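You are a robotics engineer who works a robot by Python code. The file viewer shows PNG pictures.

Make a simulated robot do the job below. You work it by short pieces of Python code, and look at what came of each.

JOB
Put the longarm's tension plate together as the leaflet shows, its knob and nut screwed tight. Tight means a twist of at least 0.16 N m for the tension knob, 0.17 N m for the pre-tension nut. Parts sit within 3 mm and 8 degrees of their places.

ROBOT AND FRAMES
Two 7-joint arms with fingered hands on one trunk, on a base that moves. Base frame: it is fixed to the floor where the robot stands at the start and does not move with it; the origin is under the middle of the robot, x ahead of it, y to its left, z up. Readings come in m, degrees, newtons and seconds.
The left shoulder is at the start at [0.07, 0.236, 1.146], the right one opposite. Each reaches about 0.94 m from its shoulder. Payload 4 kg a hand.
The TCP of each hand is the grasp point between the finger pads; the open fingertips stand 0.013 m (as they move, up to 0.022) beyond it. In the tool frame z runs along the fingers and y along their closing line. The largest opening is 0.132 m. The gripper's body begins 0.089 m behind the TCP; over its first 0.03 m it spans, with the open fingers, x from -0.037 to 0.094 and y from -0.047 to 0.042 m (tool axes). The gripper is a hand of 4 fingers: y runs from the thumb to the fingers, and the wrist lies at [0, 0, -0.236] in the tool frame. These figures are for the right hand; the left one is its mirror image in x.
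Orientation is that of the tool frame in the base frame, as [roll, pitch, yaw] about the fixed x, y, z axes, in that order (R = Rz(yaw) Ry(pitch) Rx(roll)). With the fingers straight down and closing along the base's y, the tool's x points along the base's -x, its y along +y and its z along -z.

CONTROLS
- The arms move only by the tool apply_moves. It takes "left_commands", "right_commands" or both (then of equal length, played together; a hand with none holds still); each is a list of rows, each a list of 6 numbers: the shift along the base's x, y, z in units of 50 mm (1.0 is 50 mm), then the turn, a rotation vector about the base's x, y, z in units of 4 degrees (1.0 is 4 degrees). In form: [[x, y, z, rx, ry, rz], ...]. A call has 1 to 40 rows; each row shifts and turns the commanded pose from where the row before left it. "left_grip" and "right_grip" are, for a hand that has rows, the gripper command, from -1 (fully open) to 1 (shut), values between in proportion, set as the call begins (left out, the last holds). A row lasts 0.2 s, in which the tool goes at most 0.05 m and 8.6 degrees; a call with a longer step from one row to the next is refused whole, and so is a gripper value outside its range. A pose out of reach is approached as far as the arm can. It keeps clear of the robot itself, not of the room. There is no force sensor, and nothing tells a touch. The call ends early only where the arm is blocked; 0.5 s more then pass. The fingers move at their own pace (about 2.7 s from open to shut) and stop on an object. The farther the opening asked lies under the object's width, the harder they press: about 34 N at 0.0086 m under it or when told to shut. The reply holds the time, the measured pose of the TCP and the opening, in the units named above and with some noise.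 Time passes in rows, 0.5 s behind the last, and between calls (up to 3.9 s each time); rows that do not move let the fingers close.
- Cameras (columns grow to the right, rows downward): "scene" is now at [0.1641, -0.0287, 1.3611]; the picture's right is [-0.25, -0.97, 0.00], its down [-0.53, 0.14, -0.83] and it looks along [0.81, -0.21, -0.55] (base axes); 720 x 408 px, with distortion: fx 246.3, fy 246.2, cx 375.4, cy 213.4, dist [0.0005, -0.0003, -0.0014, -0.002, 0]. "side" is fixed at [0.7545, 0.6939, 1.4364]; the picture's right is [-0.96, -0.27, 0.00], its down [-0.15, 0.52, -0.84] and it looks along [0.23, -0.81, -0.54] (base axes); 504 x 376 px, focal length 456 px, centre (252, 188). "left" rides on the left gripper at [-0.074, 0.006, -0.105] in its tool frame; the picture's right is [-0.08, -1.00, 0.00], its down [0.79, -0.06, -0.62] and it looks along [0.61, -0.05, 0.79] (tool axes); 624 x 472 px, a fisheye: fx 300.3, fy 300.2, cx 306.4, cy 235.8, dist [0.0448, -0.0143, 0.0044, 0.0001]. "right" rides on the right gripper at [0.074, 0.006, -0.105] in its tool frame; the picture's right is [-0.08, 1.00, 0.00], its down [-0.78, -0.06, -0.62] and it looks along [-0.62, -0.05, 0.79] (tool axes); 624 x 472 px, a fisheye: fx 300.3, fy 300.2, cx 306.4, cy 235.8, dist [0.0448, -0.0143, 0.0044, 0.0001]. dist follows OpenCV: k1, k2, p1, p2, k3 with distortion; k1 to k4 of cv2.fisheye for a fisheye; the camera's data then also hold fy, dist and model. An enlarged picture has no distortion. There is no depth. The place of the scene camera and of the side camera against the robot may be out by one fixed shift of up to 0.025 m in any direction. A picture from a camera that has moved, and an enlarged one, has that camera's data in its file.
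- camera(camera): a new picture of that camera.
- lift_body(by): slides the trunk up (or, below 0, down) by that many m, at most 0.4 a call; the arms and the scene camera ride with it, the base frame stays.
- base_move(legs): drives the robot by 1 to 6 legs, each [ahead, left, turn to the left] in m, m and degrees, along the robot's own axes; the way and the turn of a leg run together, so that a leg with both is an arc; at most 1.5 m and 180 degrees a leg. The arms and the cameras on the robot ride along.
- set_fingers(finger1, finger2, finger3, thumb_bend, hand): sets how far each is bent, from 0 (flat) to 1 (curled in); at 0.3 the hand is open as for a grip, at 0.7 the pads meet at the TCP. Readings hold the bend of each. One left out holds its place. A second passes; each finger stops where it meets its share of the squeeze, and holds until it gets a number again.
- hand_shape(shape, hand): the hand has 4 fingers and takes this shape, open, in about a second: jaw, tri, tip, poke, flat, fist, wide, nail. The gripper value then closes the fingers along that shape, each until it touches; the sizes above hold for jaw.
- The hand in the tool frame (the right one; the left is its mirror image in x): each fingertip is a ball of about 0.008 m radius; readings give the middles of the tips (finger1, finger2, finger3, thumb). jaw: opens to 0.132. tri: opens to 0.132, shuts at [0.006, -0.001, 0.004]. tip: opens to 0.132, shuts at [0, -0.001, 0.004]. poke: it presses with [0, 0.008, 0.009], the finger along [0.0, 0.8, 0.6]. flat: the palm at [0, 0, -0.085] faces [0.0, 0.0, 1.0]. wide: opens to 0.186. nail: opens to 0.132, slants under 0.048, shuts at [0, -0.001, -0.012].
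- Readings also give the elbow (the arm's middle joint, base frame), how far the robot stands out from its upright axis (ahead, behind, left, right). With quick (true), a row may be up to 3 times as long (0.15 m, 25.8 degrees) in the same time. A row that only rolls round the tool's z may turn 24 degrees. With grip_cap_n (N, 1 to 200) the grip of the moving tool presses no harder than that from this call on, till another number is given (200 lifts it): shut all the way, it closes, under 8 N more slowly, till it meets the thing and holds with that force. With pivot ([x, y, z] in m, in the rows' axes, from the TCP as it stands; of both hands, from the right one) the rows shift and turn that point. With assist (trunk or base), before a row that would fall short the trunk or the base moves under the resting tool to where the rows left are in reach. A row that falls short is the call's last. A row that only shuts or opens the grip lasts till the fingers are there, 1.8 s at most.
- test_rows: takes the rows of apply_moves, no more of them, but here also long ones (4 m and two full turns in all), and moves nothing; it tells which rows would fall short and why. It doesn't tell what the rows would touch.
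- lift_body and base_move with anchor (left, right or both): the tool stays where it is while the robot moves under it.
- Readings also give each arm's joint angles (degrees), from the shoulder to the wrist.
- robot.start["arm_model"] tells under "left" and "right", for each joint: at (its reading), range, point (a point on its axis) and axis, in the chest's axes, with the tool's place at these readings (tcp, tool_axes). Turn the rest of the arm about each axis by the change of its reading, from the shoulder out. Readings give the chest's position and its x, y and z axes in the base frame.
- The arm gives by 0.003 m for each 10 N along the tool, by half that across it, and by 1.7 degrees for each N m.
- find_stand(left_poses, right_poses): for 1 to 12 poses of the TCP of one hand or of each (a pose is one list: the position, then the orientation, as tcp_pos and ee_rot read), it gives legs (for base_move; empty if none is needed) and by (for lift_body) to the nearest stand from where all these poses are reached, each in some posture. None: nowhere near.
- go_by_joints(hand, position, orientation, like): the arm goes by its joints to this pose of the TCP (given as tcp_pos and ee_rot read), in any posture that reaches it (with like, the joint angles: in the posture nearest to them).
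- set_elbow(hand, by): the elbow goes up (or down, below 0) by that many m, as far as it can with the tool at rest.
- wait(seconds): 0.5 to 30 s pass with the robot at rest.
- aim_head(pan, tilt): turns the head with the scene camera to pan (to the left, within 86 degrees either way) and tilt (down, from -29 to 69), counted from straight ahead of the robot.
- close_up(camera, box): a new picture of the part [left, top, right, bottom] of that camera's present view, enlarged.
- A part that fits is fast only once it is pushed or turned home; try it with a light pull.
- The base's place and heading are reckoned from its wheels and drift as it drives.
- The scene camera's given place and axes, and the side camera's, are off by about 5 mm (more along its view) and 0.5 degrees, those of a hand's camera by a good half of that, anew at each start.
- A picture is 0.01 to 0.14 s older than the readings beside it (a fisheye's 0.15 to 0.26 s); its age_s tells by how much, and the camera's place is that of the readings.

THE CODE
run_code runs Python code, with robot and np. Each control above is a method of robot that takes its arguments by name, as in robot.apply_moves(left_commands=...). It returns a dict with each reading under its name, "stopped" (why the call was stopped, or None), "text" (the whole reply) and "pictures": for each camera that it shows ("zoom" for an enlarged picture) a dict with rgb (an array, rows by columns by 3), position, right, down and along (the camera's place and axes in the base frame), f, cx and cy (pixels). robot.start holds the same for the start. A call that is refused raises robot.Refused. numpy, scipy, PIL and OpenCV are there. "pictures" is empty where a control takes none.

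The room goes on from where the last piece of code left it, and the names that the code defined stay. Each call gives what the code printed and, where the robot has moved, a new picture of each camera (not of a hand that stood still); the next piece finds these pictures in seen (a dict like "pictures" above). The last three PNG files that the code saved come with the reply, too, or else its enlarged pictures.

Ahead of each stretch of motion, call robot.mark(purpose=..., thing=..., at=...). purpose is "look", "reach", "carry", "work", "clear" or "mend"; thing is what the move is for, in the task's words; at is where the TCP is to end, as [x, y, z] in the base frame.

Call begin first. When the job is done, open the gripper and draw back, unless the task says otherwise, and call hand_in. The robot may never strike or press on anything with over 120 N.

Request:
begin()

```text
The code runs in /workdir/runs/start0.
time: 0.0
left_tcp_pos: [0.5338, 0.1653, 1.0852]
left_ee_rot: [180.0, -0.1, -179.9]
left_width: 0.1319
left_shape: jaw
left_bend: [0.3, 0.3, 0.3, 0.3]
left_fingertips: [[-0.0232, 0.0739, 0.0048], [-0.0002, 0.0742, 0.0058], [0.0233, 0.0737, 0.0057], [-0.0002, -0.0758, 0.0036]]
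left_joint angles: [138.5, 23.8, -119.7, 91.1, -83.7, 43.1, -122.1]
left_elbow: [0.2983, 0.3522, 1.3829]
right_tcp_pos: [0.526, -0.2942, 1.0885]
right_ee_rot: [-179.9, -0.2, 180.0]
right_width: 0.1317
right_shape: jaw
right_bend: [0.3, 0.3, 0.3, 0.3]
right_fingertips: [[0.0234, 0.0736, 0.0045], [0.0004, 0.0739, 0.0048], [-0.023, 0.0742, 0.0048], [0.0002, -0.0748, 0.0037]]
right_joint angles: [-31.8, 146.3, 43.8, 93.9, -81.6, 44.5, 43.9]
right_elbow: [0.251, -0.4092, 1.3888]
trunk travel left (down, up): [-0.625, 0.315]
robot x, y, heading: [-0.003, 0.002, -0.2]
stands out: [0.635, 0.288, 0.431, 0.496]
chest position: [0.0032, -0.0018, 1.146]
chest axes: [[1.0, 0.0, -0.0035], [0.0, 1.0, 0.0004], [0.0035, -0.0004, 1.0]]
head pan, tilt: [-14.4, 33.2]
at 0 s; pictures: scene, right, left, side
```

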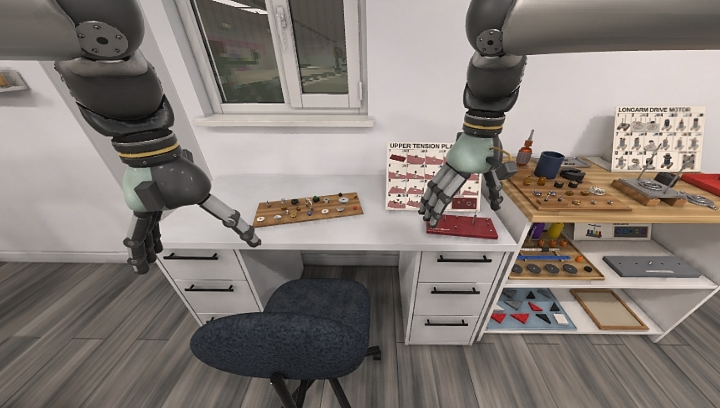

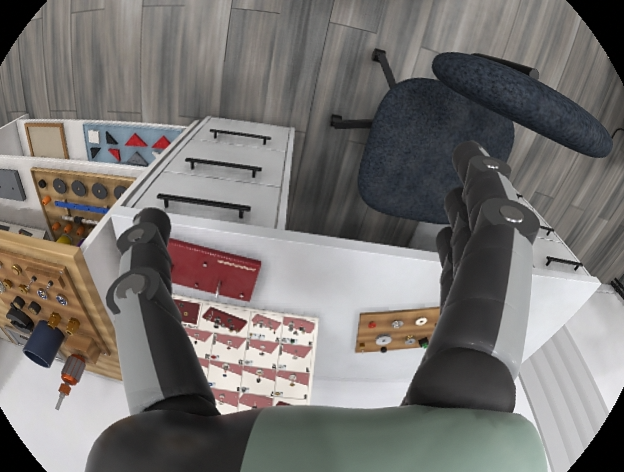

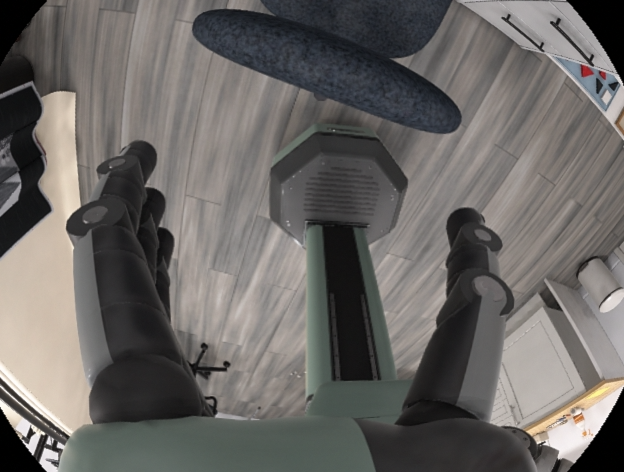

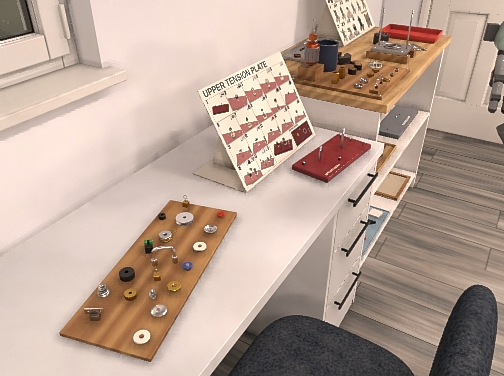

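```python
import numpy as np, cv2, json
from PIL import Image
print(robot.start.keys())
for k,v in robot.start['pictures'].items():
    print(k,{a:b for a,b in v.items() if a!='rgb'})
print(json.dumps(robot.start['arm_model'],default=str))
r=robot.close_up(camera='side',box=[185,40,335,200]); print(r['text'])
Image.fromarray(r['pictures']['zoom']['rgb']).save('a1.png')
r=robot.close_up(camera='side',box=[50,180,250,370]); print(r['text'])
Image.fromarray(r['pictures']['zoom']['rgb']).save('a2.png')
r=robot.close_up(camera='scene',box=[380,135,500,245]); print(r['text'])
Image.fromarray(r['pictures']['zoom']['rgb']).save('a3.png')
```

```text
dict_keys(['stopped', 'text', 'time', 'left_tcp_pos', 'left_ee_rot', 'left_width', 'left_shape', 'left_bend', 'left_fingertips', 'left_joint angles', 'left_elbow', 'right_tcp_pos', 'right_ee_rot', 'right_width', 'right_shape', 'right_bend', 'right_fingertips', 'right_joint angles', 'right_elbow', 'trunk travel left (down, up)', 'robot x, y, heading', 'stands out', 'chest position', 'chest axes', 'head pan, tilt', 'pictures', 'arm_model'])
scene {'position': array([ 0.1641, -0.0287,  1.3611]), 'right': array([-2.490e-01, -9.685e-01,  5.000e-04]), 'down': array([-0.5333,  0.1367, -0.8348]), 'along': array([ 0.8085, -0.2081, -0.5505]), 'f': 246.3, 'cx': 375.4, 'cy': 213.4, 'fy': 246.2, 'dist': array([ 0.0005, -0.0003, -0.0014, -0.002 ,  0.    ]), 'model': 'radial', 'age_s': 0.106}
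right {'position': array([ 0.451 , -0.2884,  1.1943]), 'right': array([7.650e-02, 9.971e-01, 8.000e-04]), 'down': array([ 0.7849, -0.0608,  0.6167]), 'along': array([ 0.615 , -0.0465, -0.7872]), 'f': 300.3, 'cx': 306.4, 'cy': 235.8, 'fy': 300.2, 'dist': array([ 0.0448, -0.0143,  0.0044,  0.0001]), 'model': 'fisheye', 'age_s': 0.16}
left {'position': array([0.6092, 0.1722, 1.1904]), 'right': array([ 7.840e-02, -9.969e-01,  6.000e-04]), 'down': array([-0.7843, -0.0613,  0.6174]), 'along': array([-0.6154, -0.0489, -0.7867]), 'f': 300.3, 'cx': 306.4, 'cy': 235.8, 'fy': 300.2, 'dist': array([ 0.0448, -0.0143,  0.0044,  0.0001]), 'model': 'fisheye', 'age_s': 0.173}
side {'position': array([0.7545, 0.6939, 1.4364]), 'right': array([-0.9621, -0.2727,  0.    ]), 'down': array([-0.1478,  0.5214, -0.8404]), 'along': array([ 0.2292, -0.8086, -0.5419]), 'f': 455.5, 'cx': 252.0, 'cy': 188.0, 'age_s': 0.126}
{"left": {"at": [138.53, 23.76, -119.67, 91.09, -83.71, 43.08, -122.05], "range": [[-66.0, 170.0], [-23.0, 147.0], [-147.0, 147.0], [2.0, 144.0], [-84.0, 84.0], [-115.0, 115.0], [-172.0, 172.0]], "point": [[0.066, 0.1627, 0.0004], [0.066, 0.236, 0.0004], [0.1289, 0.278, 0.0721], [0.2946, 0.3511, 0.2373], [0.4796, 0.1384, 0.2376], [0.5254, 0.1668, 0.1805], [0.5257, 0.1667, 0.1255]], "axis": [[0.0, -1.0, 0.0004], [-0.7516, 0.0003, 0.6596], [-0.6037, -0.4032, -0.6877], [0.5215, 0.4528, -0.7232], [-0.615, -0.3881, -0.6864], [-0.5308, 0.8475, -0.0036], [-0.0058, 0.0006, 1.0]], "slides": [false, false, false, false, false, false, false], "tcp": [0.5268, 0.1666, -0.0559], "tool_axes": [[-1.0, -0.0001, -0.0058], [-0.0001, 1.0, -0.0006], [0.0058, -0.0006, -1.0]]}, "right": {"at": [-31.82, 146.32, 43.79, 93.89, -81.57, 44.47, 43.91], "range": [[-66.0, 170.0], [-23.0, 147.0], [-147.0, 147.0],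 [2.0, 144.0], [-84.0, 84.0], [-115.0, 115.0], [-172.0, 172.0]], "point": [[0.066, -0.1618, 0.0006], [0.066, -0.235, 0.0006], [0.1114, -0.2928, 0.0745], [0.2431, -0.4095, 0.2452], [0.4783, -0.2541, 0.2393], [0.5168, -0.2937, 0.1835], [0.5171, -0.2938, 0.1285]], "axis": [[0.0, -1.0, 0.0004], [-0.8515, 0.0002, 0.5243], [0.4363, -0.5543, 0.7088], [-0.3794, 0.601, 0.7035], [0.4907, -0.5139, 0.7037], [0.7203, 0.6936, 0.0042], [0.0061, -0.0002, -1.0]], "slides": [false, false, false, false, false, false, false], "tcp": [0.5182, -0.2938, -0.0528], "tool_axes": [[-1.0, -0.0001, -0.0061], [-0.0001, 1.0, -0.0002], [0.0061, -0.0002, -1.0]]}}
2.35 times; it has an f, cx and cy of its own
1.98 times; it has an f, cx and cy of its own
3.74 times; it has an f, cx and cy of its own
at 0 s; pictures: a1.png, a2.png, a3.png
```

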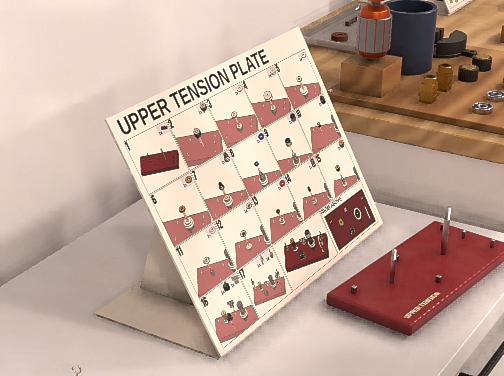

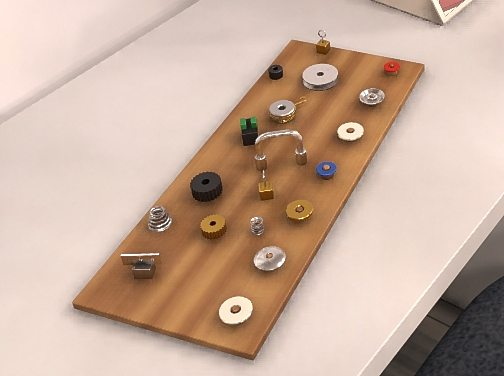

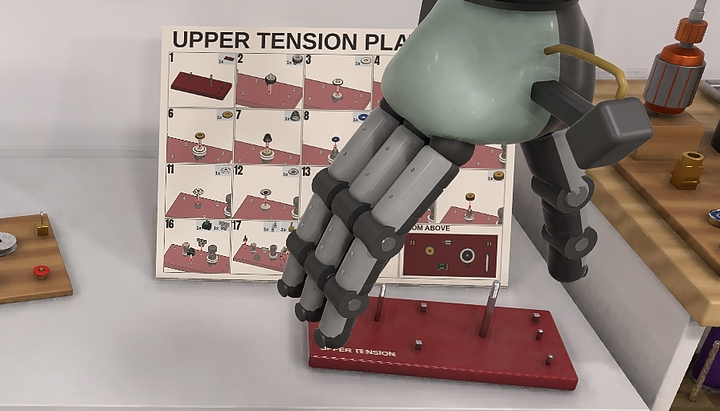

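```python
def zoom(cam,box,name=None):
    r=robot.close_up(camera=cam,box=[int(b) for b in box]); p=r['pictures']['zoom']
    if name: Image.fromarray(p['rgb']).save(name)
    print(cam,box,r['text'],p['rgb'].shape)
    return p
z1=zoom('scene',[380,145,450,215],'a1.png')
z2=zoom('right',[160,280,330,420],'a2.png')
z3=zoom('side',[200,50,320,190],'a3.png')
```

```text
scene [380, 145, 450, 215] 5.87 times; it has an f, cx and cy of its own (411, 720, 3)
right [160, 280, 330, 420] 3.02 times; it has an f, cx and cy of its own (624, 624, 3)
side [200, 50, 320, 190] 2.69 times; it has an f, cx and cy of its own (376, 504, 3)
at 0 s; pictures: a1.png, a2.png, a3.png
```

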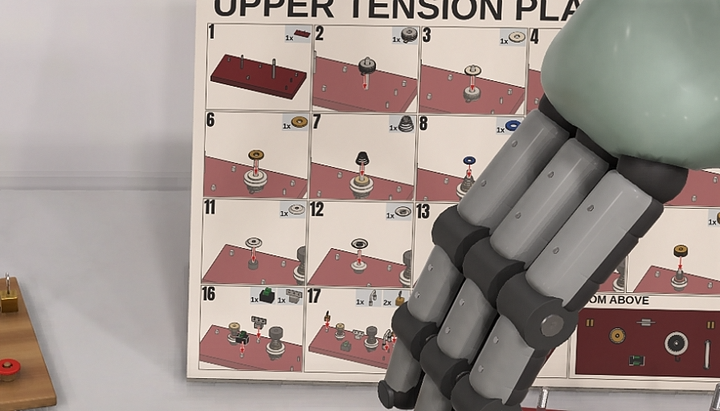

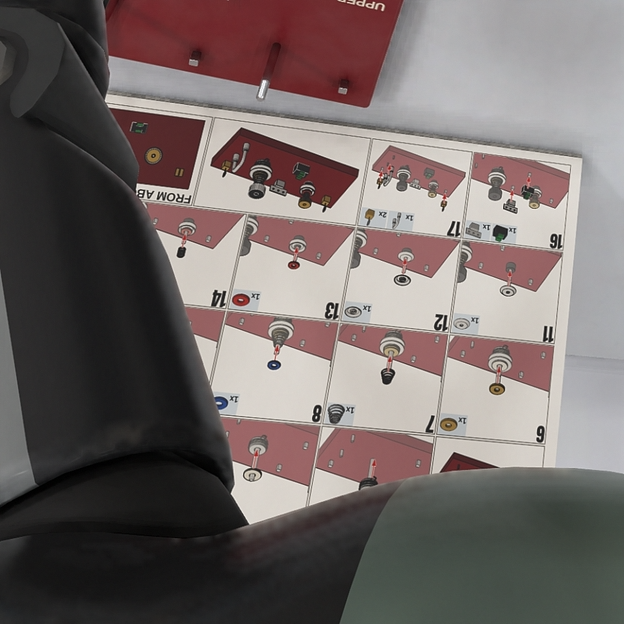

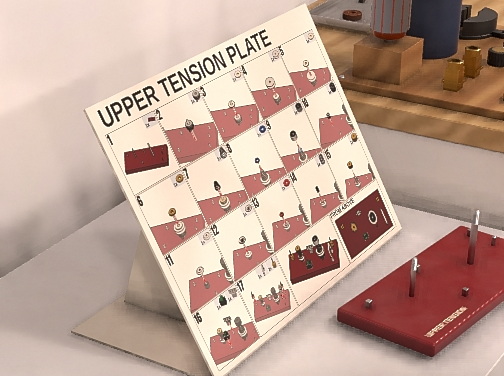

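```python
def ray(p,uv):
    u,v=uv
    fx=p['f']; fy=p.get('fy',fx)
    if p.get('model')=='fisheye':
        K=np.array([[fx,0,p['cx']],[0,fy,p['cy']],[0,0,1.]])
        xd=(u-p['cx'])/fx; yd=(v-p['cy'])/fy
        td=np.hypot(xd,yd); k=p['dist']; t=td
        for _ in range(20):
            t=t-(t*(1+k[0]*t**2+k[1]*t**4+k[2]*t**6+k[3]*t**8)-td)/(1+3*k[0]*t**2+5*k[1]*t**4+7*k[2]*t**6+9*k[3]*t**8)
        s=np.sin(t)/td if td>1e-9 else 1
        d=np.array([xd*s,yd*s,np.cos(t)])
    elif p.get('model')=='radial' and 'dist' in p:
        K=np.array([[fx,0,p['cx']],[0,fy,p['cy']],[0,0,1.]])
        x,y=cv2.undistortPoints(np.array([[[u,v]]],float),K,np.array(p['dist'],float))[0,0]
        d=np.array([x,y,1.])
    else:
        d=np.array([(u-p['cx'])/fx,(v-p['cy'])/fy,1.])
    w=d[0]*np.array(p['right'])+d[1]*np.array(p['down'])+d[2]*np.array(p['along'])
    return np.array(p['position'],float),w/np.linalg.norm(w)
def proj(p,X):
    X=np.array(X,float)-p['position']
    c=np.array([X@p['right'],X@p['down'],X@p['along']])
    fx=p['f']; fy=p.get('fy',fx)
    if p.get('model')=='fisheye':
        r=np.hypot(c[0],c[1]); t=np.arctan2(r,c[2]); k=p['dist']
        td=t*(1+k[0]*t**2+k[1]*t**4+k[2]*t**6+k[3]*t**8)
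        return np.array([p['cx']+fx*td*c[0]/r,p['cy']+fy*td*c[1]/r])
    x,y=c[0]/c[2],c[1]/c[2]
    if p.get('model')=='radial' and 'dist' in p:
        k1,k2,p1,p2,k3=p['dist']; r2=x*x+y*y; f=1+k1*r2+k2*r2**2+k3*r2**3
        x,y=x*f+2*p1*x*y+p2*(r2+2*x*x), y*f+p1*(r2+2*y*y)+2*p2*x*y
    return np.array([p['cx']+fx*x,p['cy']+fy*y])
def onz(p,uv,z):
    o,d=ray(p,uv); return o+d*(z-o[2])/d[2]
def tri(*obs):
    A=np.zeros((3,3));b=np.zeros(3);R=[]
    for p,uv in obs:
        o,d=ray(p,uv); M=np.eye(3)-np.outer(d,d); A+=M;b+=M@o;R.append((o,M))
    X=np.linalg.solve(A,b)
    return X,[round(float(np.linalg.norm(M@(X-o))),4) for o,M in R]
np.set_printoptions(precision=4,suppress=True,linewidth=160)
S0=robot.start['pictures']
zb_sc=zoom('scene',[248,180,368,240],'a1.png')
zp_sd=zoom('side',[285,120,375,190],'a2.png')
zb_r=zoom('right',[345,290,450,370],'a3.png')
print({k:v for k,v in zb_sc.items() if k!='rgb'})
print({k:v for k,v in zb_r.items() if k!='rgb'})
```

```text
scene [248, 180, 368, 240] 6.02 times; it has an f, cx and cy of its own (411, 720, 3)
side [285, 120, 375, 190] 5.37 times; it has an f, cx and cy of its own (376, 504, 3)
right [345, 290, 450, 370] 4.97 times; it has an f, cx and cy of its own (624, 624, 3)
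{'position': array([ 0.1641, -0.0287,  1.3611]), 'right': array([-0.249 , -0.9685,  0.0005]), 'down': array([-0.5333,  0.1367, -0.8348]), 'along': array([ 0.8085, -0.2081, -0.5505]), 'f': 1481.9, 'cx': 764.3, 'cy': 226.0, 'age_s': 0.106}
{'position': array([ 0.451 , -0.2884,  1.1943]), 'right': array([0.0765, 0.9971, 0.0008]), 'down': array([ 0.7849, -0.0608,  0.6167]), 'along': array([ 0.615 , -0.0465, -0.7872]), 'f': 1493.8, 'cx': -195.0, 'cy': -207.7, 'age_s': 0.16}
at 0 s; pictures: a1.png, a2.png, a3.png
```

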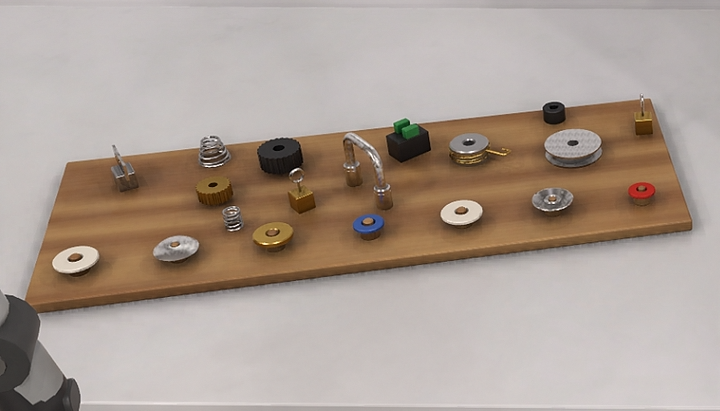

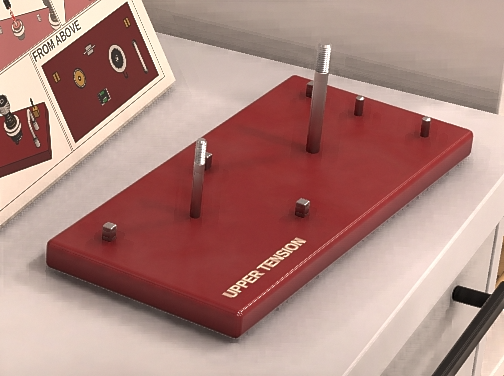

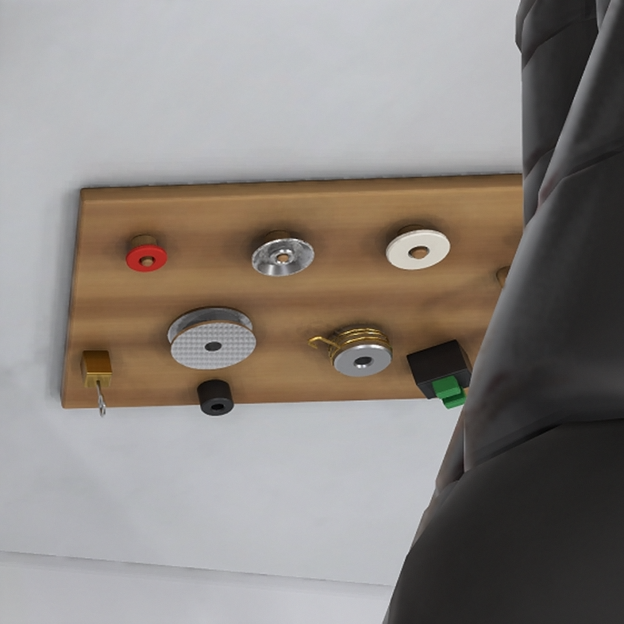

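```python
zb_sd=zoom('side',[50,180,250,370])
print('red washer',tri((zb_sc,(641,190)),(zb_sd,(391,67)),(zb_r,(146,260))))
print('  sc+r',tri((zb_sc,(641,190)),(zb_r,(146,260))))
print('  sd+r',tri((zb_sd,(391,67)),(zb_r,(146,260))))
print('wheel',tri((zb_sc,(573,143)),(zb_sd,(320,74)),(zb_r,(213,346))))
print('felt1',tri((zb_sc,(76,258)),(zb_sd,(236,309))))
print('board c fr',tri((zb_sc,(691,223)),(zb_sd,(424,65)),(zb_r,(81,189))))
print('board c br',tri((zb_sc,(651,99)),(zb_sd,(320,41)),(zb_r,(62,407))))
print('board c bl',tri((zb_sc,(68,162)),(zb_sd,(73,305))))
print('board c fl',tri((zb_sc,(26,305)),(zb_sd,(253,355))))
zp_sc=zoom('scene',[380,135,500,245])
print('main stud base',tri((zp_sc,(484,334)),(zp_sd,(314,151))))
print('main stud top',tri((zp_sc,(497,283)),(zp_sd,(325,46))))
print('pre stud base',tri((zp_sc,(379,319)),(zp_sd,(195,216))))
print('pre stud top',tri((zp_sc,(383,286)),(zp_sd,(202,141))))
print('plate fr',tri((zp_sc,(577,379)),(zp_sd,(472,131))))
print('plate fl',tri((zp_sc,(309,357)),(zp_sd,(241,316))))
sc=S0['scene']
zc=zoom('scene',[150,220,510,408],'a1.png')
```

```text
side [50, 180, 250, 370] 1.98 times; it has an f, cx and cy of its own (376, 504, 3)
red washer (array([ 1.0838, -0.171 ,  0.7714]), [0.0091, 0.0054, 0.0043])
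  sc+r (array([ 1.0798, -0.1723,  0.7769]), [0.0065, 0.0065])
  sd+r (array([ 1.0827, -0.1714,  0.766 ]), [0.0009, 0.0009])
wheel (array([ 1.1633, -0.132 ,  0.7715]), [0.0099, 0.0048, 0.0055])
felt1 (array([1.0943, 0.2244, 0.776 ]), [0.0054, 0.0054])
board c fr (array([ 1.0491, -0.2015,  0.758 ]), [0.0102, 0.0035, 0.0071])
board c br (array([ 1.1974, -0.2037,  0.7776]), [0.0147, 0.0139, 0.0065])
board c bl (array([1.2486, 0.2517, 0.7654]), [0.0075, 0.0075])
board c fl (array([1.0638, 0.2558, 0.7631]), [0.0057, 0.0057])
scene [380, 135, 500, 245] 3.74 times; it has an f, cx and cy of its own (411, 720, 3)
main stud base (array([ 0.8331, -0.6012,  0.7775]), [0.0087, 0.0087])
main stud top (array([ 0.8332, -0.6004,  0.8435]), [0.0074, 0.0074])
pre stud base (array([ 0.8881, -0.5074,  0.7762]), [0.0085, 0.0085])
pre stud top (array([ 0.8869, -0.5042,  0.8227]), [0.0065, 0.0065])
plate fr (array([ 0.7457, -0.651 ,  0.7762]), [0.007, 0.007])
plate fl (array([ 0.8484, -0.4076,  0.7745]), [0.0066, 0.0066])
scene [150, 220, 510, 408] 2.00 times; it has an f, cx and cy of its own (411, 720, 3)
at 0 s; pictures: a1.png
```

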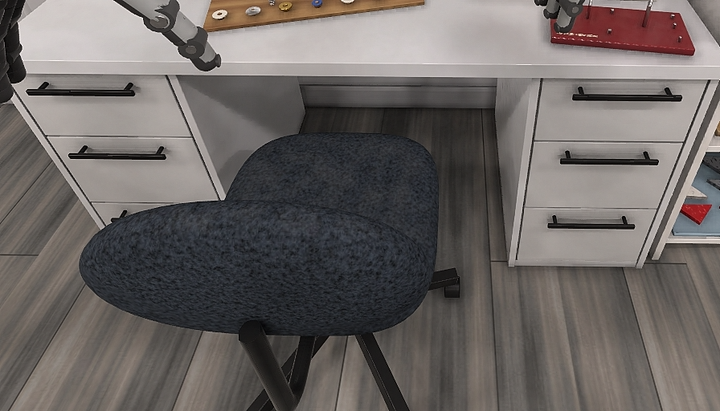

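```python
for n,uv in [('edgeL',(160,244)),('edgeM',(350,247)),('edgeR',(516,247)),('backM',(300,175)),('bench corner',(531,218))]:
    print(n,onz(sc,uv,0.755))
for n,uv in [('ped fl',(406,346)),('ped fr',(470,346)),('wheel r',(376,358)),('bench',(481,341))]:
    print(n,onz(sc,uv,0.0))
R0=S0['right'];L0=S0['left'];SD=S0['side']
print('back right tip',tri((sc,(367,345)),(R0,(432,66)),(L0,(461,118))))
print('back left tip',tri((sc,(190,345)),(R0,(613,147)),(L0,(193,24))))
print('wheel',tri((sc,(376,356)),(R0,(335,121))))
print('wheel',onz(R0,(335,121),0.03),onz(R0,(378,54),0.03))
print('desk edge by right cam',[onz(R0,uv,0.75) for uv in [(112,209),(290,236),(440,258),(598,282)]])
print('base by left',[onz(L0,uv,0.2) for uv in [(322,126),(370,130),(408,180),(270,170)]])
def ortho(p,z,xr,yr,res=0.002):
    xs=np.arange(xr[1],xr[0],-res); ys=np.arange(yr[1],yr[0],-res)
    X,Y=np.meshgrid(xs,ys,indexing='ij')
    P=np.stack([X,Y,np.full_like(X,z)],-1)
    uv,ok=projN(p,P)
    im=cv2.remap(p['rgb'],uv[...,0].astype(np.float32),uv[...,1].astype(np.float32),cv2.INTER_CUBIC)
    im[~ok]=0
    return im
def projN(p,P):
    X=P-p['position']
    c=np.stack([X@p['right'],X@p['down'],X@p['along']],-1)
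    fx=p['f']; fy=p.get('fy',fx)
    if p.get('model')=='fisheye':
        r=np.hypot(c[...,0],c[...,1])+1e-12; t=np.arctan2(r,c[...,2]); k=p['dist']
        td=t*(1+k[0]*t**2+k[1]*t**4+k[2]*t**6+k[3]*t**8)
        return np.stack([p['cx']+fx*td*c[...,0]/r,p['cy']+fy*td*c[...,1]/r],-1),t<1.5
    x,y=c[...,0]/c[...,2],c[...,1]/c[...,2]
    if p.get('model')=='radial' and 'dist' in p:
        k1,k2,p1,p2,k3=p['dist']; r2=x*x+y*y; f=1+k1*r2+k2*r2**2+k3*r2**3
        x,y=x*f+2*p1*x*y+p2*(r2+2*x*x), y*f+p1*(r2+2*y*y)+2*p2*x*y
    return np.stack([p['cx']+fx*x,p['cy']+fy*y],-1),c[...,2]>0.01
def grid(im,xr,yr,res,step=0.1):
    im=im.copy()
    for x in np.arange(np.ceil(xr[0]/step)*step,xr[1],step):
        r=int(round((xr[1]-x)/res)); cv2.line(im,(0,r),(im.shape[1],r),(0,255,0),1); cv2.putText(im,'%.2f'%x,(0,r-2),0,0.35,(255,255,0),1)
    for y in np.arange(np.ceil(yr[0]/step)*step,yr[1],step):
        c=int(round((yr[1]-y)/res)); cv2.line(im,(c,0),(c,im.shape[0]),(0,255,0),1); cv2.putText(im,'%.2f'%y,(c+1,10),0,0.35,(255,255,0),1)
    return im
xr=(0.0,1.5);yr=(-1.2,0.7)
Image.fromarray(grid(ortho(sc,0.755,xr,yr),xr,yr,0.002)).save('a1.png')
Image.fromarray(grid(ortho(R0,0.0,xr,yr),xr,yr,0.002)).save('a2.png')
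Image.fromarray(grid(ortho(R0,0.47,xr,yr),xr,yr,0.002)).save('a3.png')
```

```text
edgeL [1.0507 0.5741 0.755 ]
edgeM [ 0.8585 -0.1104  0.755 ]
edgeR [ 0.7043 -0.7072  0.755 ]
backM [1.5576 0.0669 0.755 ]
bench corner [ 0.8494 -0.9059  0.755 ]
ped fl [ 0.8293 -0.3759  0.    ]
ped fr [ 0.7402 -0.7191  0.    ]
wheel r [ 0.8091 -0.1994  0.    ]
bench [ 0.7496 -0.7949  0.    ]
back right tip (array([ 0.5077, -0.0962,  0.7166]), [0.0014, 0.0045, 0.0052])
back left tip (array([0.6076, 0.3339, 0.7556]), [0.0101, 0.0114, 0.0147])
wheel (array([ 0.7989, -0.1995,  0.0359]), [0.0034, 0.0034])
wheel [ 0.798  -0.2013  0.03  ] [ 0.5388 -0.0316  0.03  ]
desk edge by right cam [array([ 0.7005, -0.6958,  0.75  ]), array([ 0.7962, -0.3455,  0.75  ]), array([ 0.88  , -0.0354,  0.75  ]), array([1.0617, 0.6164, 0.75  ])]
base by left [array([0.3064, 0.0952, 0.2   ]), array([ 0.3097, -0.07  ,  0.2   ]), array([ 0.1337, -0.2535,  0.2   ]), array([0.1272, 0.2663, 0.2   ])]
at 0 s; pictures: a1.png, a2.png, a3.png
```

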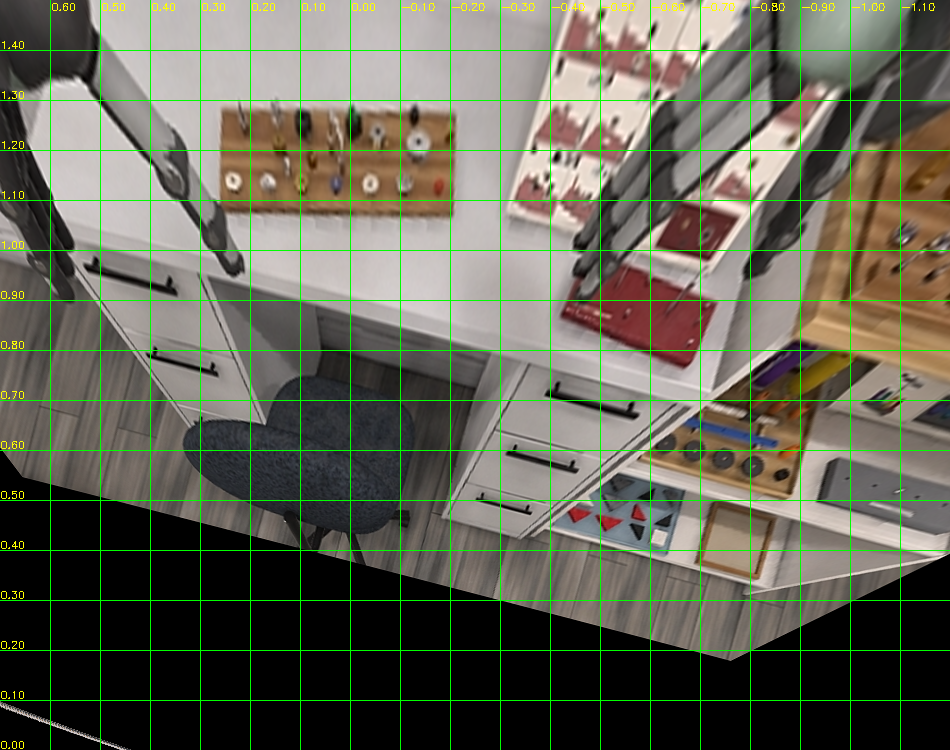

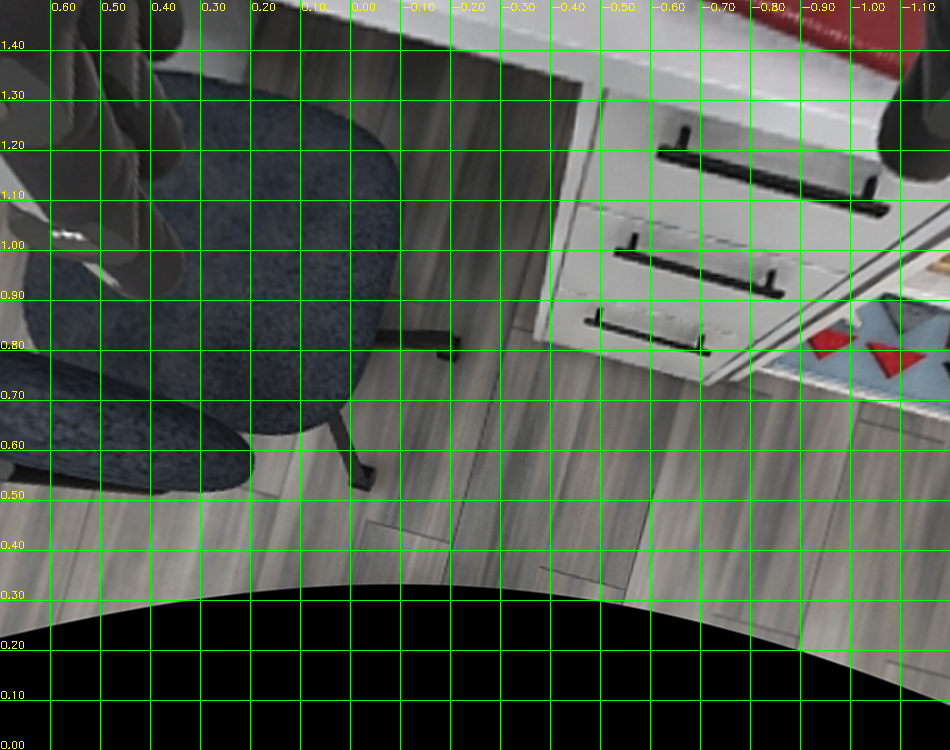

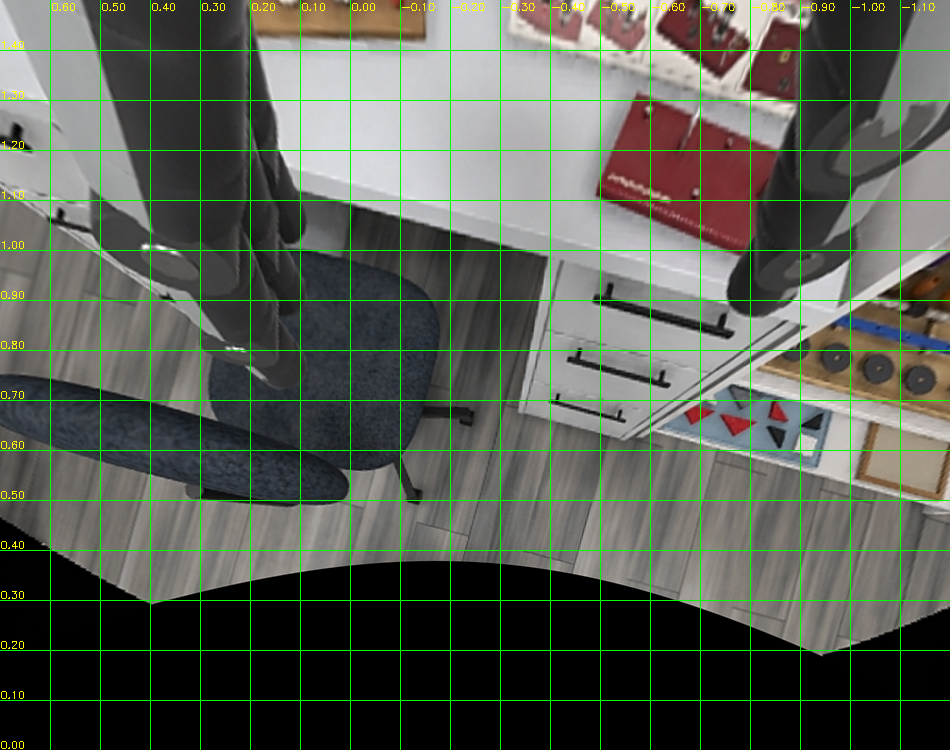

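```python
from scipy.spatial.transform import Rotation as Rot
from scipy.optimize import least_squares
AM=robot.start['arm_model']
def fk(side,q,full=False):
    m=AM[side]; R=np.eye(3); t=np.zeros(3); pts=[]
    for i in range(7):
        a=np.array(m['axis'][i]); a=a/np.linalg.norm(a); p=np.array(m['point'][i])
        pts.append(R@p+t)
        Ri=Rot.from_rotvec(a*np.radians(q[i]-m['at'][i])).as_matrix()
        t=R@(p-Ri@p)+t; R=R@Ri
    P=R@np.array(m['tcp'])+t
    Rt=R@np.array(m['tool_axes']).T
    return (P,Rt,pts) if full else (P,Rt)
for s in ['left','right']:
    P,Rt,pts=fk(s,AM[s]['at'],True); print(P,Rt)
    for q4 in [2,10,20,40,60,90]:
        q=list(AM[s]['at']); q[3]=q4
        P,Rt,pts=fk(s,q,True); print(q4,np.linalg.norm(pts[5]-pts[1]),np.linalg.norm(pts[3]-pts[1]),np.linalg.norm(pts[5]-pts[3]))
# leaflet corners
zl_sd=zoom('side',[185,40,335,200])
print('leaf TL',tri((zp_sc,(163,27)),(zl_sd,(105,117))))
print('leaf BL',tri((zp_sc,(156,279)),(zl_sd,(218,357))))
print('leaf BR',tri((zp_sc,(510,285)),(zl_sd,(381,224))))
print('leaf BL r',tri((z2,(582,157)),(zl_sd,(218,357))))
print('bench corner',tri((sc,(531,214)),(SD,(388,107))))
print('rotor top',tri((sc,(533,130)),(SD,(317,18))))
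print('chair top',tri((sc,(265,312)),(R0,(530,78))))
```

```text
[ 0.5268  0.1666 -0.0559] [[-1.     -0.0001  0.0058]
 [-0.0001  1.     -0.0006]
 [-0.0058 -0.0006 -1.    ]]
2 0.641867309522997 0.34875145877831104 0.30076796704436465
10 0.6439275087699186 0.34875145877831104 0.3007679670443646
20 0.6421923863158203 0.34875145877831104 0.30076796704436465
40 0.6244523073162099 0.34875145877831104 0.30076796704436465
60 0.588233693353922 0.34875145877831104 0.30076796704436465
90 0.5020545452635726 0.34875145877831104 0.3007679670443646
[ 0.5182 -0.2938 -0.0528] [[-1.     -0.0001  0.0061]
 [-0.0001  1.     -0.0002]
 [-0.0061 -0.0002 -1.    ]]
2 0.644800115978951 0.3487747410578925 0.3035263085796683
10 0.6468369258559816 0.3487747410578925 0.3035263085796683
20 0.6450480936691985 0.3487747410578925 0.30352630857966834
40 0.6271206066273962 0.3487747410578925 0.3035263085796684
60 0.5906114989244897 0.3487747410578925 0.3035263085796683
90 0.5038136268097018 0.3487747410578925 0.30352630857966834
side [185, 40, 335, 200] 2.35 times; it has an f, cx and cy of its own (376, 504, 3)
leaf TL (array([ 1.1964, -0.3482,  1.0192]), [0.0057, 0.0057])
leaf BL (array([ 1.0576, -0.3044,  0.7581]), [0.0061, 0.0061])
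leaf BR (array([ 0.932 , -0.7036,  0.7606]), [0.0092, 0.0092])
leaf BL r (array([ 1.0555, -0.3035,  0.7517]), [0.0002, 0.0002])
bench corner (array([ 0.7121, -0.7226,  0.882 ]), [0.011, 0.011])
rotor top (array([ 0.9781, -0.8883,  1.0942]), [0.0042, 0.0042])
chair top (array([0.5278, 0.0846, 0.8274]), [0.0658, 0.0658])
at 0 s; pictures: 014_zoom.png
```

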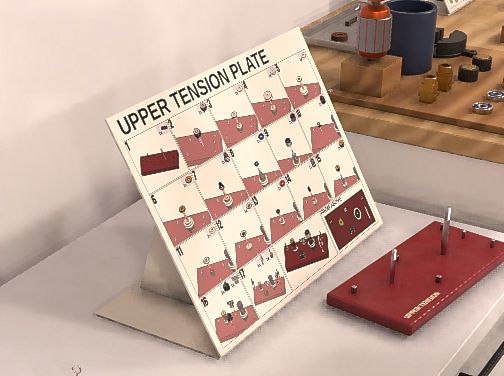

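```python
zb=zoom('left',[250,70,430,260],'a1.png')
for poses in [[[1.2,0.2,0.79,180,0,180]],[[1.2,0.2,0.79,180,0,180],[0.83,-0.6,0.85,180,0,180]],[[1.09,0.22,0.79,180,0,180],[0.83,-0.6,0.85,180,0,180]],[[1.16,-0.13,0.79,180,0,180],[0.83,-0.6,0.85,180,0,180]]]:
    try:
        r=robot.find_stand(left_poses=poses); print(r['text'])
    except Exception as e: print('ERR',e)
```

```text
left [250, 70, 430, 260] 2.85 times; it has an f, cx and cy of its own (624, 624, 3)
legs: [[0.675, 0.6, 0.0], [0.0, 0.0, -60.0]]
by: 0.0
legs: None
by: None
legs: [[0.45, -0.375, 0.0], [0.0, 0.0, -15.0]]
by: -0.1
legs: [[0.45, -0.375, 0.0], [0.0, 0.0, -30.0]]
by: 0.0
at 0 s; pictures: scene, side, a1.png
```

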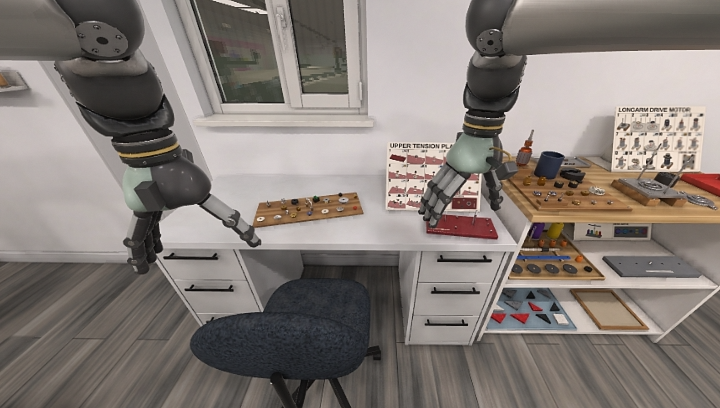

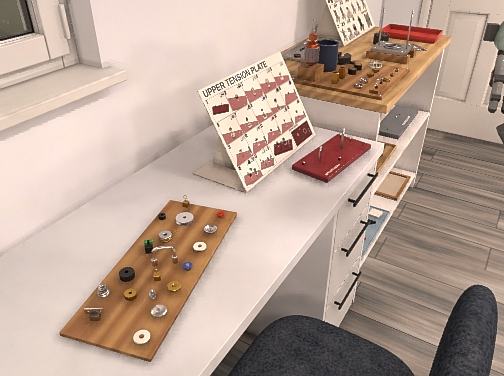

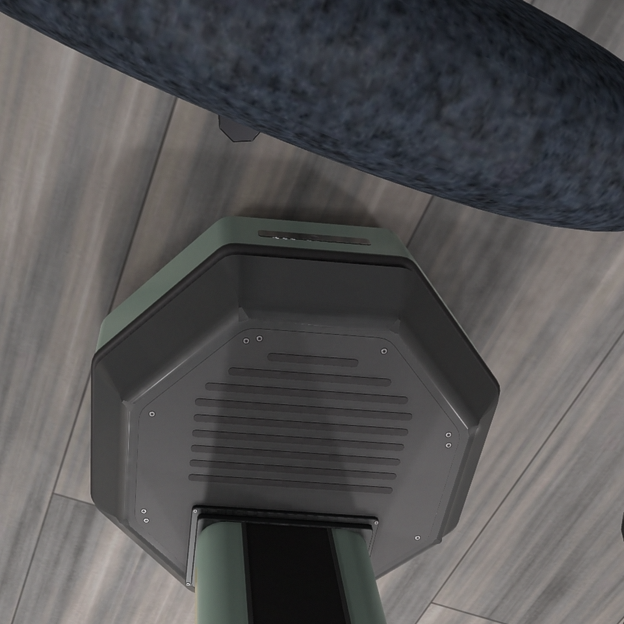

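```python
for z in [0.05,0.15,0.2,0.25,0.3]:
    print(z,[onz(zb,uv,z)[:2].round(3).tolist() for uv in [(222,246),(410,258),(499,388),(445,538),(92,355),(92,497)]],[onz(zb,uv,z)[:2].round(3).tolist() for uv in [(222,216),(392,228),(100,325)]])
parts_px={'felt1':(236,309),'disc_dome':(269,257),'gold_w':(299,209),'blue_w':(326,168),'felt2':(350,130),'disc_dish':(372,95),'red_w':(391,67),
'guide':(143,266),'cone':(159,218),'nut':(213,224),'spring':(257,225),'knob':(206,183),'pig1':(266,188),'handle':(281,150),'sensor':(249,133),'check':(282,108),'wheel':(320,75),'spacer':(276,70),'pig2':(323,45)}
P0={k:onz(zb_sd,v,0.768) for k,v in parts_px.items()}
for k,v in P0.items(): print(k,v)
```

```text
0.05 [[0.231, 0.107], [0.235, -0.145], [0.057, -0.32], [-0.222, -0.312], [0.062, 0.278], [-0.185, 0.277]] [[0.27, 0.111], [0.272, -0.112], [0.109, 0.267]]
0.15 [[0.265, 0.113], [0.268, -0.117], [0.105, -0.277], [-0.149, -0.269], [0.11, 0.269], [-0.116, 0.268]] [[0.3, 0.116], [0.302, -0.087], [0.152, 0.259]]
0.2 [[0.281, 0.116], [0.284, -0.103], [0.129, -0.255], [-0.113, -0.248], [0.134, 0.264], [-0.081, 0.263]] [[0.315, 0.119], [0.316, -0.075], [0.174, 0.255]]
0.25 [[0.298, 0.119], [0.301, -0.089], [0.153, -0.234], [-0.077, -0.227], [0.158, 0.259], [-0.046, 0.259]] [[0.329, 0.122], [0.331, -0.062], [0.196, 0.25]]
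0.3 [[0.314, 0.121], [0.317, -0.075], [0.178, -0.212], [-0.04, -0.206], [0.182, 0.255], [-0.011, 0.254]] [[0.344, 0.124], [0.346, -0.05], [0.218, 0.246]]
felt1 [1.0937 0.2241 0.768 ]
disc_dome [1.0918 0.1594 0.768 ]
gold_w [1.0904 0.0922 0.768 ]
blue_w [1.0876 0.0274 0.768 ]
felt2 [ 1.0858 -0.0392  0.768 ]
disc_dish [ 1.0841 -0.1072  0.768 ]
red_w [ 1.0809 -0.1676  0.768 ]
guide [1.2029 0.2026 0.768 ]
cone [1.2219 0.1426 0.768 ]
nut [1.1651 0.1351 0.768 ]
spring [1.1219 0.1243 0.768 ]
knob [1.2012 0.0838 0.768 ]
pig1 [1.1366 0.0734 0.768 ]
handle [1.1471 0.0138 0.768 ]
sensor [ 1.1945 -0.0029  0.768 ]
check [ 1.1777 -0.0548  0.768 ]
wheel [ 1.1602 -0.1276  0.768 ]
spacer [ 1.2173 -0.1223  0.768 ]
pig2 [ 1.1821 -0.1894  0.768 ]
at 0 s; pictures: none, as the robot has not moved
```

```python
robot.mark(purpose='reach',thing='tension plate and its parts on the desk',at=[1.05,-0.33,1.085])
r=robot.base_move(legs=[[0.22,-0.245,-15]])
print(r['text'])
```

```text
time: 2.8
left_tcp_pos: [0.7427, -0.2455, 1.0867]
left_ee_rot: [179.9, -0.1, 165.2]
left_width: 0.1319
left_shape: jaw
left_bend: [0.3, 0.3, 0.3, 0.3]
left_fingertips: [[-0.0232, 0.0739, 0.0048], [-0.0002, 0.0742, 0.0058], [0.0233, 0.0737, 0.0057], [-0.0002, -0.0758, 0.0036]]
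left_joint angles: [138.5, 23.7, -119.7, 91.0, -83.8, 43.1, -122.1]
left_elbow: [0.5644, -0.0064, 1.3835]
right_tcp_pos: [0.6157, -0.6885, 1.088]
right_ee_rot: [179.9, -0.1, 165.1]
right_width: 0.1317
right_shape: jaw
right_bend: [0.3, 0.3, 0.3, 0.3]
right_fingertips: [[0.0234, 0.0736, 0.0045], [0.0004, 0.0739, 0.0048], [-0.023, 0.0742, 0.0048], [0.0002, -0.0748, 0.0037]]
right_joint angles: [-31.8, 146.3, 43.8, 93.9, -81.6, 44.5, 43.9]
right_elbow: [0.3166, -0.7287, 1.3904]
trunk travel left (down, up): [-0.625, 0.315]
robot x, y, heading: [0.1853, -0.2686, -15.2]
stands out: [0.635, 0.288, 0.431, 0.496]
chest position: [0.1873, -0.2694, 1.1448]
chest axes: [[0.9662, -0.2578, -0.0034], [0.2578, 0.9662, 0.0005], [0.0032, -0.0013, 1.0]]
head pan, tilt: [-14.4, 33.2]
at 3 s; pictures: scene, right, left, side
```

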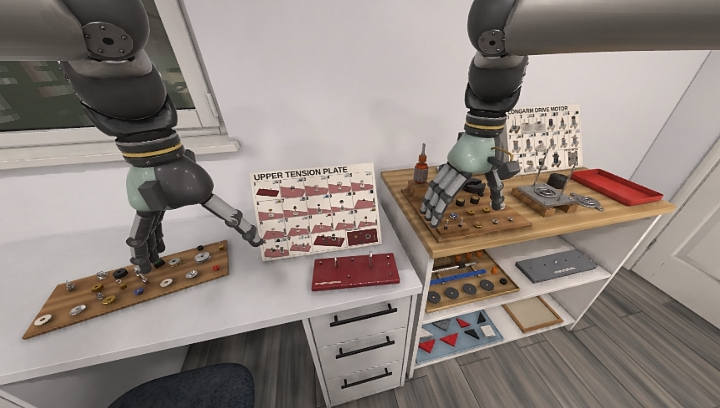

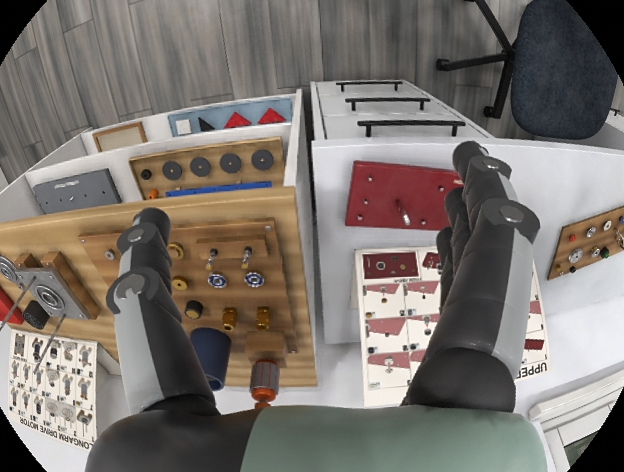

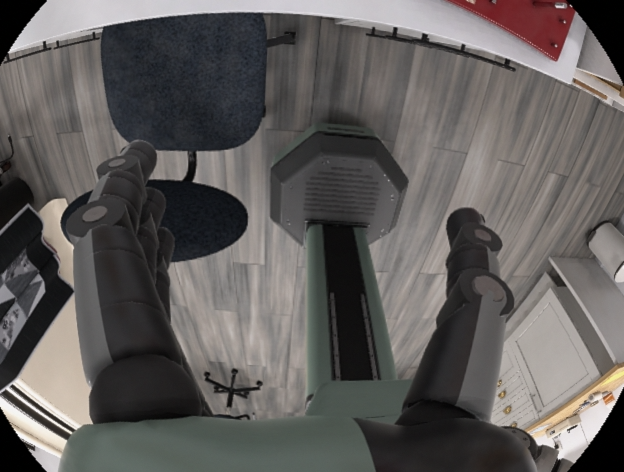

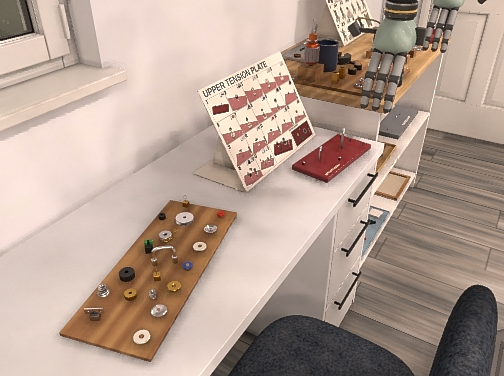

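```python
S1=dict(seen); R1=r
def rectify(p,corners,W,H):
    M=cv2.getPerspectiveTransform(np.float32(corners),np.float32([[0,0],[W,0],[W,H],[0,H]]))
    return cv2.warpPerspective(p['rgb'],M,(W,H),flags=cv2.INTER_CUBIC)
def up(im,s): return cv2.resize(im,None,fx=s,fy=s,interpolation=cv2.INTER_CUBIC)
za=zoom('scene',[255,160,375,225]); Image.fromarray(up(za['rgb'],2)).save('a1.png')
zb2=zoom('scene',[260,200,380,265]); Image.fromarray(up(zb2['rgb'],2)).save('a2.png')
zc=zoom('right',[350,240,450,340]); Image.fromarray(up(zc['rgb'][::-1,::-1],1.6)).save('a3.png')
```

```text
scene [255, 160, 375, 225] 6.01 times; it has an f, cx and cy of its own (411, 720, 3)
scene [260, 200, 380, 265] 6.01 times; it has an f, cx and cy of its own (411, 720, 3)
right [350, 240, 450, 340] 5.36 times; it has an f, cx and cy of its own (624, 624, 3)
at 3 s; pictures: a1.png, a2.png, a3.png
```

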